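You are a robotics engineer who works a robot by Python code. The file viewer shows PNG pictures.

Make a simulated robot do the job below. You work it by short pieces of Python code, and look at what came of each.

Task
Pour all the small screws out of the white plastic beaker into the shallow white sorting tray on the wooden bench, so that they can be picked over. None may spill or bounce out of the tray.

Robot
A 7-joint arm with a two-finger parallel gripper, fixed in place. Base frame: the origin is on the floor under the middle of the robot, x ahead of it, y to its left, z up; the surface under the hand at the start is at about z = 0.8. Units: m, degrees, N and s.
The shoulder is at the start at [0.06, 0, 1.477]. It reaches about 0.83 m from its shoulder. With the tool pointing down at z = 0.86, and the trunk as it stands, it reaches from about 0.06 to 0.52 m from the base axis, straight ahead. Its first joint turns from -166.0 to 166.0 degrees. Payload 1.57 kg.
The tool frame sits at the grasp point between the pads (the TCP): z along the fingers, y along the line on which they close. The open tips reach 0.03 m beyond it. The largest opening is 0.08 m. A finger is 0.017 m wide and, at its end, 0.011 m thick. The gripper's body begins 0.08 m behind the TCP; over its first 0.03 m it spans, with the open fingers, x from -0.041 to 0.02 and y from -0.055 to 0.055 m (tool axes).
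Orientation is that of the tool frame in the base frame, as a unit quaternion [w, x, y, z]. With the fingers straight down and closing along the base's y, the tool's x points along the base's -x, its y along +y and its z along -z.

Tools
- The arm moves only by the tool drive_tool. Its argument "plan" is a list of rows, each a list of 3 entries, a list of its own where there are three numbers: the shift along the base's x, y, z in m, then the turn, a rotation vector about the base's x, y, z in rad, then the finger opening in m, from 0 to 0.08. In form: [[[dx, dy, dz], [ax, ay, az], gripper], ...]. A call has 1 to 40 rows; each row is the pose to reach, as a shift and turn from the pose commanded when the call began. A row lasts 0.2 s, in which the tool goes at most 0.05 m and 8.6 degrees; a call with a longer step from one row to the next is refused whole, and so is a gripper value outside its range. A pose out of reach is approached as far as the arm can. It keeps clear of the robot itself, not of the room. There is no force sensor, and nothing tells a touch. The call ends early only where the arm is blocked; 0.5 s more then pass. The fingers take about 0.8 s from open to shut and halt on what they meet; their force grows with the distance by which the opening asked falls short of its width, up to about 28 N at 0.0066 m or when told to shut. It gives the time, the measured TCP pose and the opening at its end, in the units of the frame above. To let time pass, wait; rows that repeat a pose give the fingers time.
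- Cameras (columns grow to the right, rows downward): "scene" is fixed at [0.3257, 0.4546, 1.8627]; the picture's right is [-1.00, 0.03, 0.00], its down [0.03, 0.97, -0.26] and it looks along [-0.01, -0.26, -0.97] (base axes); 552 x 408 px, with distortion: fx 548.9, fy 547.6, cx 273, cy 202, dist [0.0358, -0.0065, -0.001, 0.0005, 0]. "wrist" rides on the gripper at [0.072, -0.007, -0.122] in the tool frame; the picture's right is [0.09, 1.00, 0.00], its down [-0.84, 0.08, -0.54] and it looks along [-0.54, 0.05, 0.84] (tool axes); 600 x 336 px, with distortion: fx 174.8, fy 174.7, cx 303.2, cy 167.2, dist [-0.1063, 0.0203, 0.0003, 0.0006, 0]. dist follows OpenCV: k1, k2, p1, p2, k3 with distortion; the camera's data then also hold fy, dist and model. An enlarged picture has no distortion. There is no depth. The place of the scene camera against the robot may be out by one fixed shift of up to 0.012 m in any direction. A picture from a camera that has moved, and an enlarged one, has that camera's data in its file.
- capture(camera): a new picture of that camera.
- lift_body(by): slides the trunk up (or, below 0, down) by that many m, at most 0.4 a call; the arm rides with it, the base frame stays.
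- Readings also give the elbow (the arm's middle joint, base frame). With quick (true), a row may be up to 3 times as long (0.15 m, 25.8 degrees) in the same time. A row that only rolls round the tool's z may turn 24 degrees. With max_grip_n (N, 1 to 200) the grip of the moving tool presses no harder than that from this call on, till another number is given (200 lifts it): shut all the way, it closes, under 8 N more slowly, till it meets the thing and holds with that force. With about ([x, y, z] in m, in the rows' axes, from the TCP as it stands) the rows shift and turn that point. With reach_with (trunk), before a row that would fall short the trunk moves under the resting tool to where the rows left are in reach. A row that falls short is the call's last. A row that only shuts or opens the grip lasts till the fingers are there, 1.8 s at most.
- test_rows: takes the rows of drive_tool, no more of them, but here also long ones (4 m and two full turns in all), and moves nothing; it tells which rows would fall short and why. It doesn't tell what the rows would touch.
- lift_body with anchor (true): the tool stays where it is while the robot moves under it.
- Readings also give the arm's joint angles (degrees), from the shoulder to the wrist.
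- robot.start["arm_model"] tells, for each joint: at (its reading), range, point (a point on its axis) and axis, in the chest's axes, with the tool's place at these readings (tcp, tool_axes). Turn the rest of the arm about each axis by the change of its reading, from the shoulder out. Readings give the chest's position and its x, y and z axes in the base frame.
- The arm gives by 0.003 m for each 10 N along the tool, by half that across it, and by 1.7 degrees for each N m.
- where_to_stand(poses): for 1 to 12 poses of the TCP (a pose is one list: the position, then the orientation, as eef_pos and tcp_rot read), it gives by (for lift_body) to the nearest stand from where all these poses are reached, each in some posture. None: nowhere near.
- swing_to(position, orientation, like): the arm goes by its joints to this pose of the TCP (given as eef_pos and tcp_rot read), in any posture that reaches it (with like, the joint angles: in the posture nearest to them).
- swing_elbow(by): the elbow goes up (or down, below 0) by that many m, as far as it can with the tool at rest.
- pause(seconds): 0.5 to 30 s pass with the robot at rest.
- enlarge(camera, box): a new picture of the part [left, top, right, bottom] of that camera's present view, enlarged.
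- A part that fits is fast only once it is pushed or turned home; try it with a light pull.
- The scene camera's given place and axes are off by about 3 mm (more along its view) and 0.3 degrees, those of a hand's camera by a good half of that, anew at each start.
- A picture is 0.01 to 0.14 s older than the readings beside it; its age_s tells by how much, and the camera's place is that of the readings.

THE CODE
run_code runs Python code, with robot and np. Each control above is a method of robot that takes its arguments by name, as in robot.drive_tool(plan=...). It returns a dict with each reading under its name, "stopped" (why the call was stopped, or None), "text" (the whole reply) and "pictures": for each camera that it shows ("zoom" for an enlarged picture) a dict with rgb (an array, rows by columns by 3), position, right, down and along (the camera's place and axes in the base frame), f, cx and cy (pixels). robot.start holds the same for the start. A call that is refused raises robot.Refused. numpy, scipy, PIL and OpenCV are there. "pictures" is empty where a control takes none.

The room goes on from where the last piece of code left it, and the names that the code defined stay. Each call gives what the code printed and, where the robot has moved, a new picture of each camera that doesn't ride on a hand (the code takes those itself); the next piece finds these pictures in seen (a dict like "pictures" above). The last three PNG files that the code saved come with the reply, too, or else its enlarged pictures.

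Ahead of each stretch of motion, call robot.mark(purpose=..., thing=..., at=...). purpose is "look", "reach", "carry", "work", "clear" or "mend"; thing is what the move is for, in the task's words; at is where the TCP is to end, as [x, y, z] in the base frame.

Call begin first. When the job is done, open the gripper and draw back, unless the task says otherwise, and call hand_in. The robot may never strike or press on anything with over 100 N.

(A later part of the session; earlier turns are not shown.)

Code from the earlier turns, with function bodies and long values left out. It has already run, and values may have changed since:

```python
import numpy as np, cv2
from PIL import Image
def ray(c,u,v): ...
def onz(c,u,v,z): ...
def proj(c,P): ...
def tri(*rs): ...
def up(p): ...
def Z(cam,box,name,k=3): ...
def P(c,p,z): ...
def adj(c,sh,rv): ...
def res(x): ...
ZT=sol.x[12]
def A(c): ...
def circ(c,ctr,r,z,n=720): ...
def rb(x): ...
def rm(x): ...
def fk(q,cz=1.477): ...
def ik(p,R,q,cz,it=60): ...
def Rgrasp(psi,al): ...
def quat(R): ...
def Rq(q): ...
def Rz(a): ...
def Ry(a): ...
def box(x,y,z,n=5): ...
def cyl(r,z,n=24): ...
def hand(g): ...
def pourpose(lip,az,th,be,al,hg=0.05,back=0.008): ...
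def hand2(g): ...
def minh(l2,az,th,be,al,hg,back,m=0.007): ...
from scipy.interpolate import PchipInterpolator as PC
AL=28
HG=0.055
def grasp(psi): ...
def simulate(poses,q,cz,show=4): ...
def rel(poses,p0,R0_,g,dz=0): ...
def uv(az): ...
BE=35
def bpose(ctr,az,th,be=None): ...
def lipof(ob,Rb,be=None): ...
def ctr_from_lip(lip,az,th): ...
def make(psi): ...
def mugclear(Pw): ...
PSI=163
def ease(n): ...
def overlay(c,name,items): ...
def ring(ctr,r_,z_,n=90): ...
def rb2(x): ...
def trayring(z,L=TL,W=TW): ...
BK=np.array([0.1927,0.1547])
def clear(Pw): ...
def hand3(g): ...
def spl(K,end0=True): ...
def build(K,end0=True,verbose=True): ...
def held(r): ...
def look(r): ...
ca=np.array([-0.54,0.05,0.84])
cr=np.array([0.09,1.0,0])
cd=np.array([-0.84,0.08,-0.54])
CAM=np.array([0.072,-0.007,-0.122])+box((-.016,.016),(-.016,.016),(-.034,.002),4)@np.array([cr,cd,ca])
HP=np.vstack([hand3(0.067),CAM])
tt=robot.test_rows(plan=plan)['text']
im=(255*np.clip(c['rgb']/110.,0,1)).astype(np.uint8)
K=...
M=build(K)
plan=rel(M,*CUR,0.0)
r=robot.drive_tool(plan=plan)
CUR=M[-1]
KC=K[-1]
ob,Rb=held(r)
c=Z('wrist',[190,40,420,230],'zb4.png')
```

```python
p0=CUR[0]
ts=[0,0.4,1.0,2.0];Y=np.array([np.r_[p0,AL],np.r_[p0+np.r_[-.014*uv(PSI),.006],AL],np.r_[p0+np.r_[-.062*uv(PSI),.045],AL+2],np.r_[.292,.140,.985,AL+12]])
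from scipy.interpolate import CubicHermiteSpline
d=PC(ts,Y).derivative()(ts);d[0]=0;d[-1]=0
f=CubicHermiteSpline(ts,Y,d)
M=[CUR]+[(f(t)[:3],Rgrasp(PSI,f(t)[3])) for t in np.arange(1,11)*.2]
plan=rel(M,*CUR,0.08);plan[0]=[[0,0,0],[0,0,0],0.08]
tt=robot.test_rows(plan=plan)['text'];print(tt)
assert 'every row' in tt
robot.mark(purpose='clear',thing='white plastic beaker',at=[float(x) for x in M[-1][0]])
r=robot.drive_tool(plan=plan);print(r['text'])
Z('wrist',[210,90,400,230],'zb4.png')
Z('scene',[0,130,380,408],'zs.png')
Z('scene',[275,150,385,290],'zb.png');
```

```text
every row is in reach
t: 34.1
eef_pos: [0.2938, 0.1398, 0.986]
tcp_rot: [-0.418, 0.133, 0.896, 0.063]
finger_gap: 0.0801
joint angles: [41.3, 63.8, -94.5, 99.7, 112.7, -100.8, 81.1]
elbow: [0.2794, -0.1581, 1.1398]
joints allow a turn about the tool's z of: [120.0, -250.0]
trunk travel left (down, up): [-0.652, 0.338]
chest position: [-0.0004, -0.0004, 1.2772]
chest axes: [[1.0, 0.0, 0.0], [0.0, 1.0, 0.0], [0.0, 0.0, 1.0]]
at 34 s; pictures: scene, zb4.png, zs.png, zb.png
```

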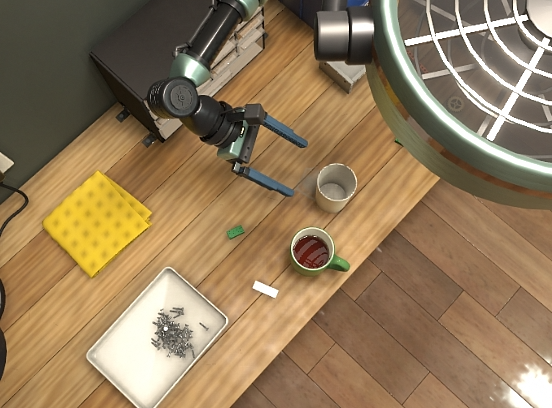

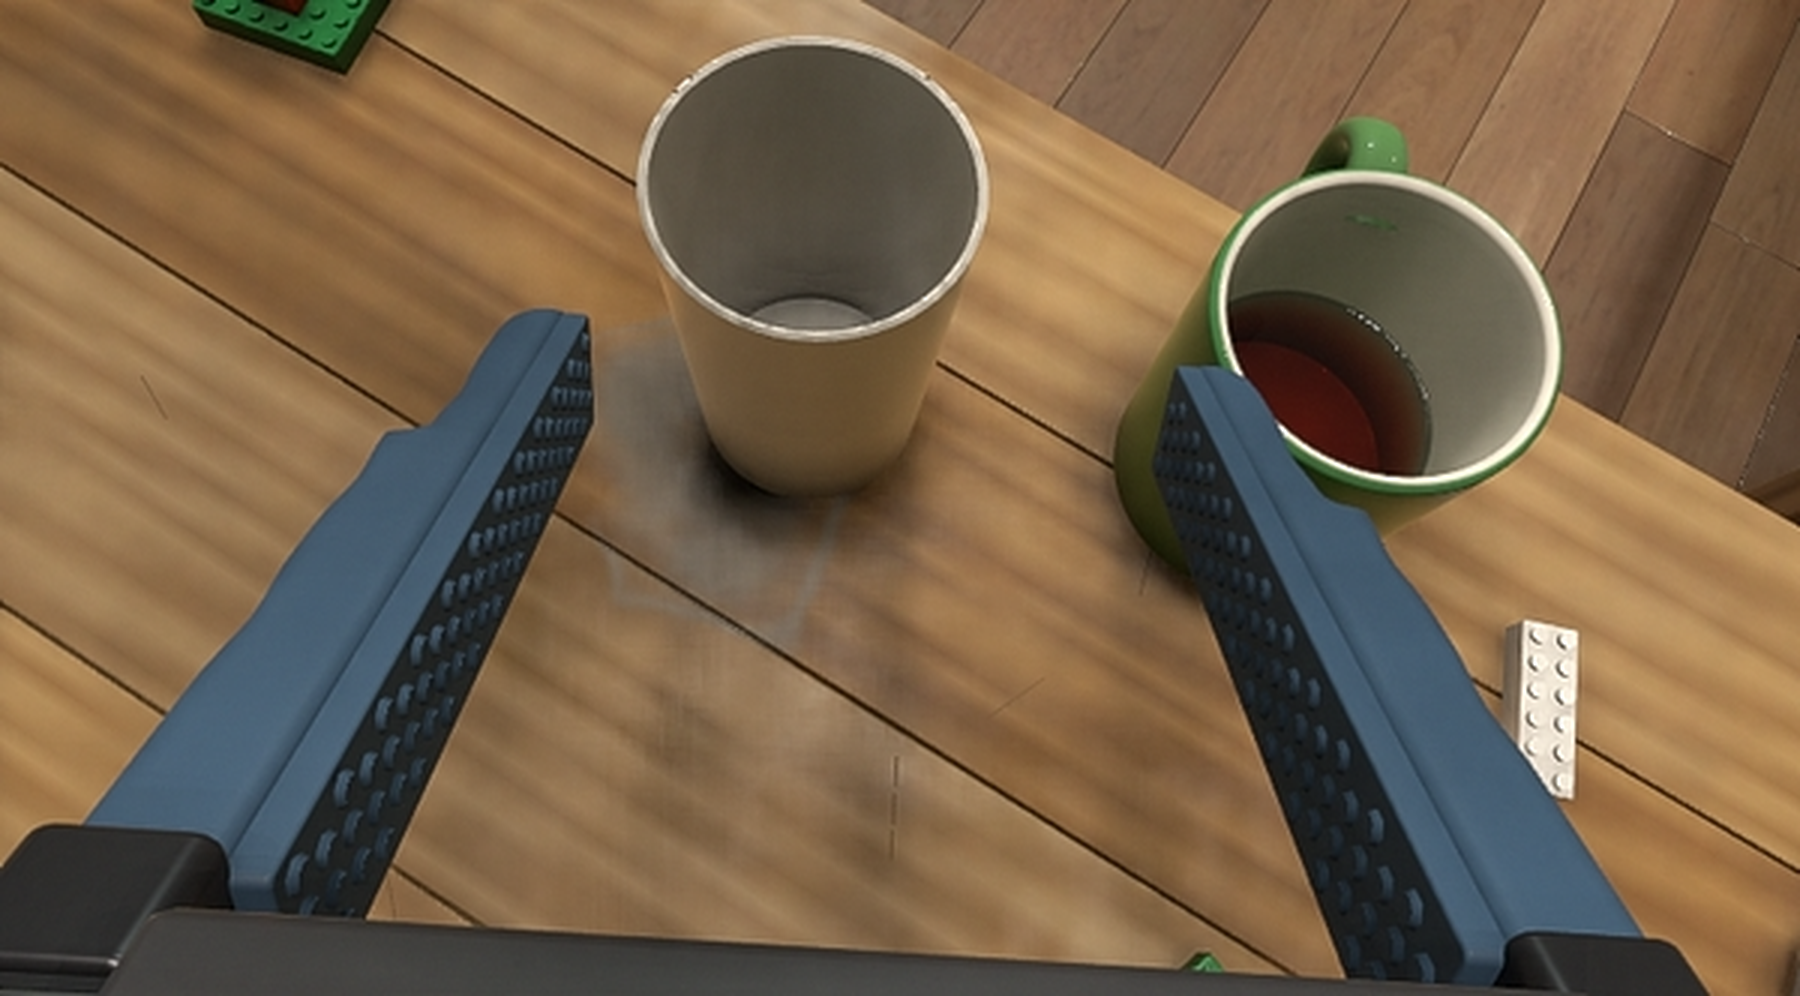

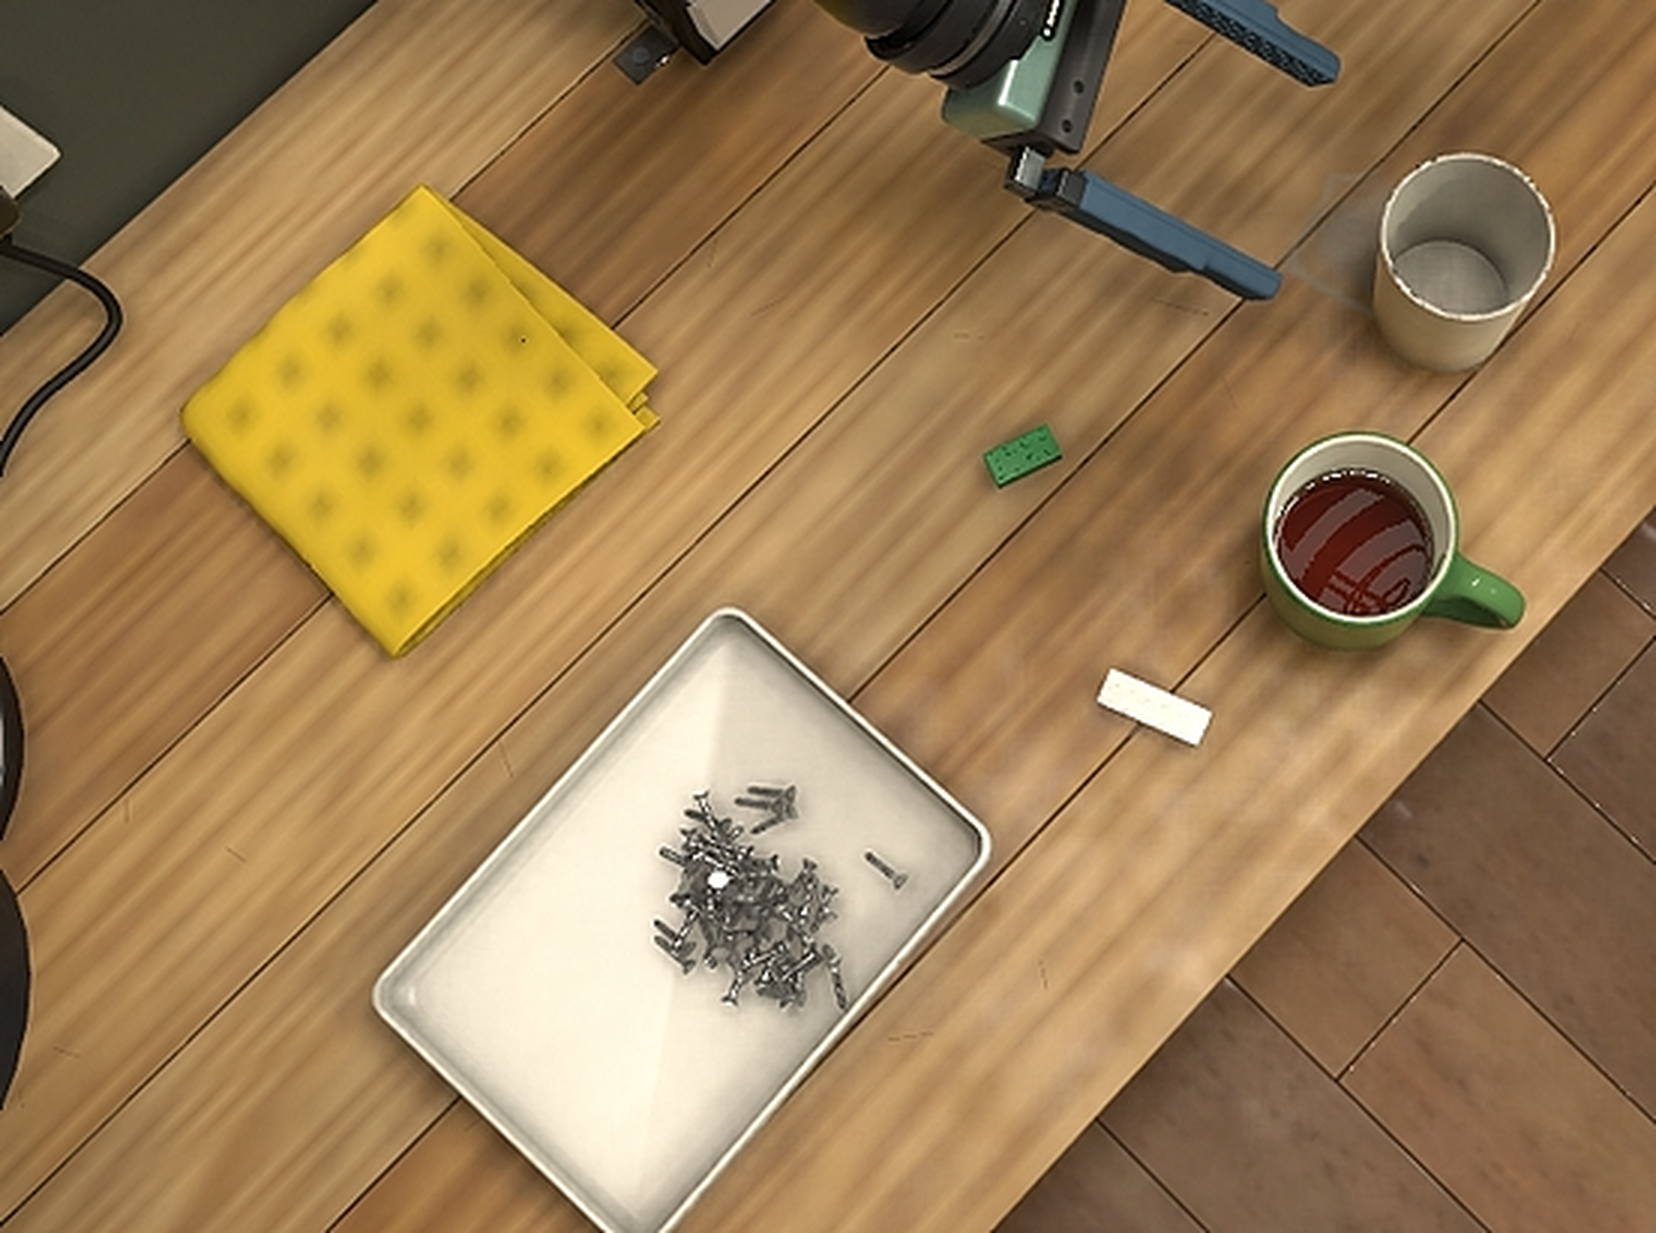

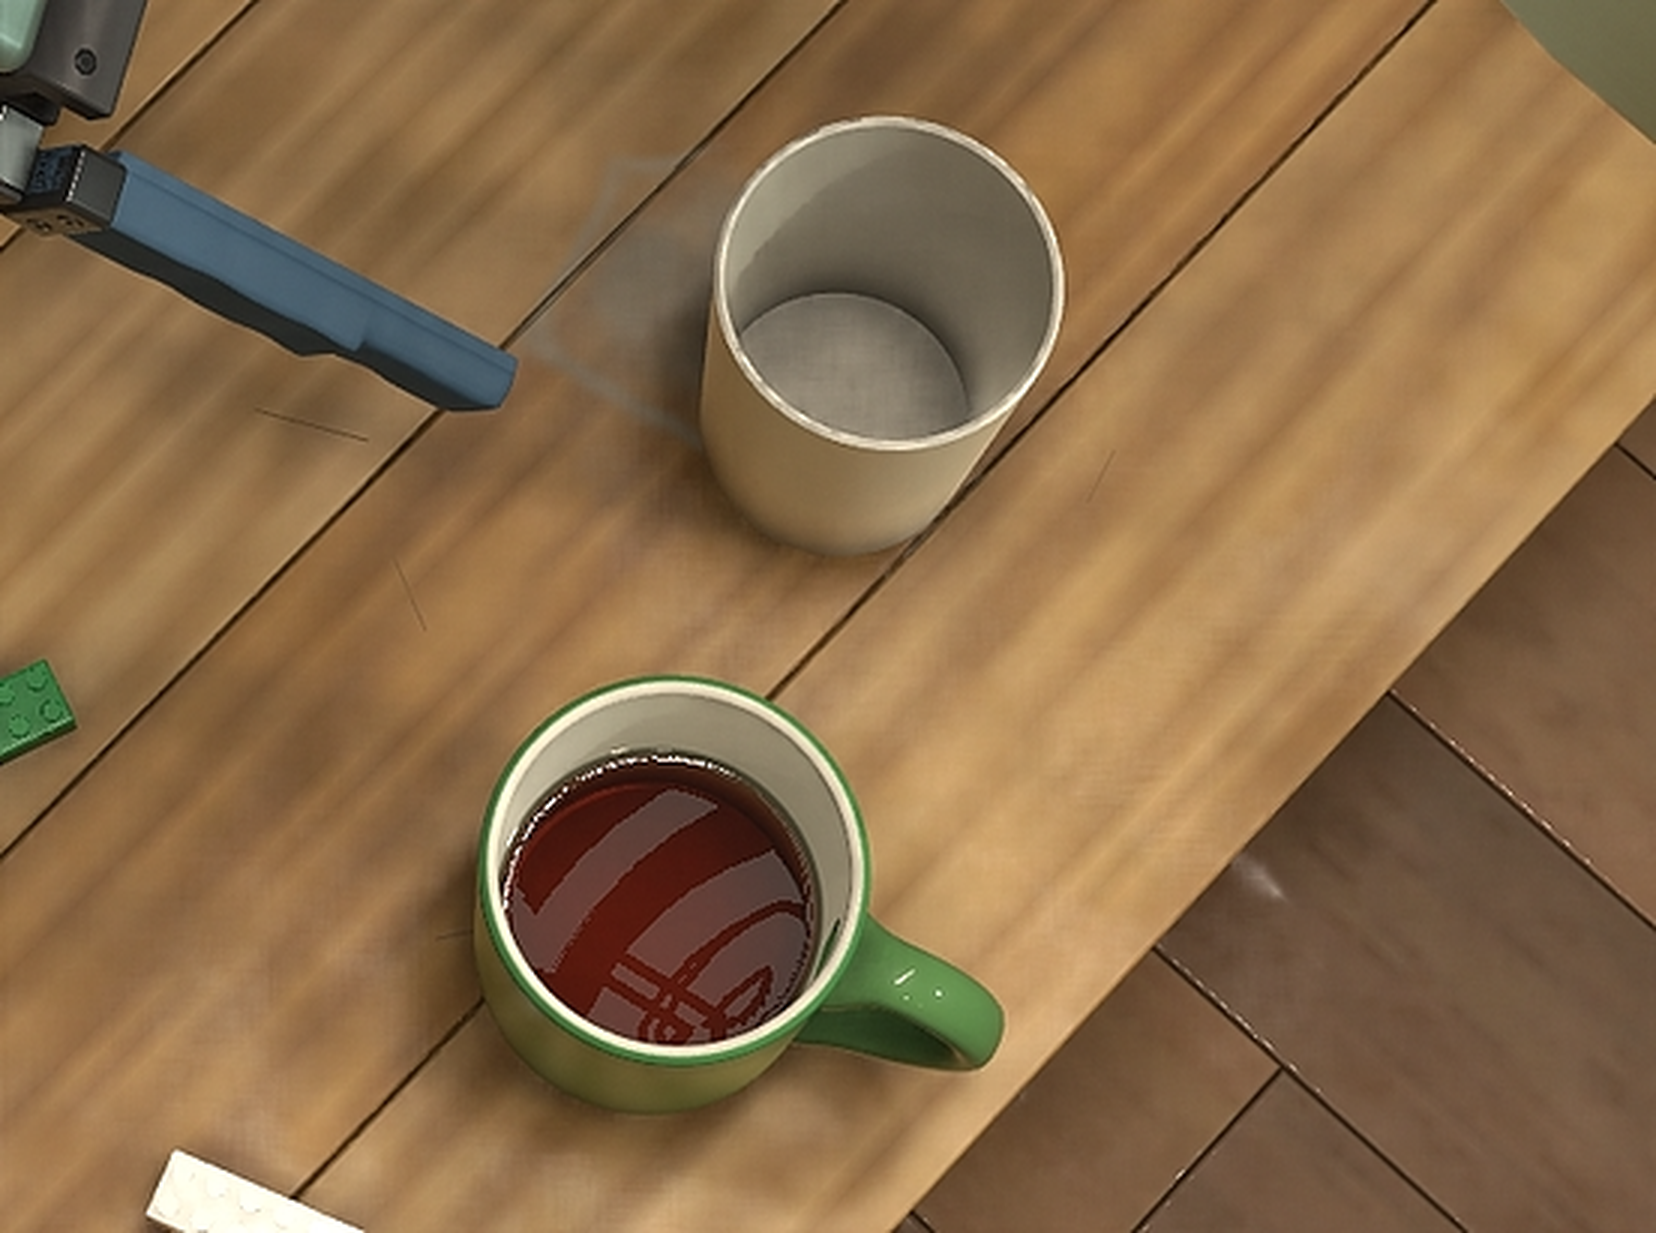

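Request:
hand_in()

```text
Handed in.
```

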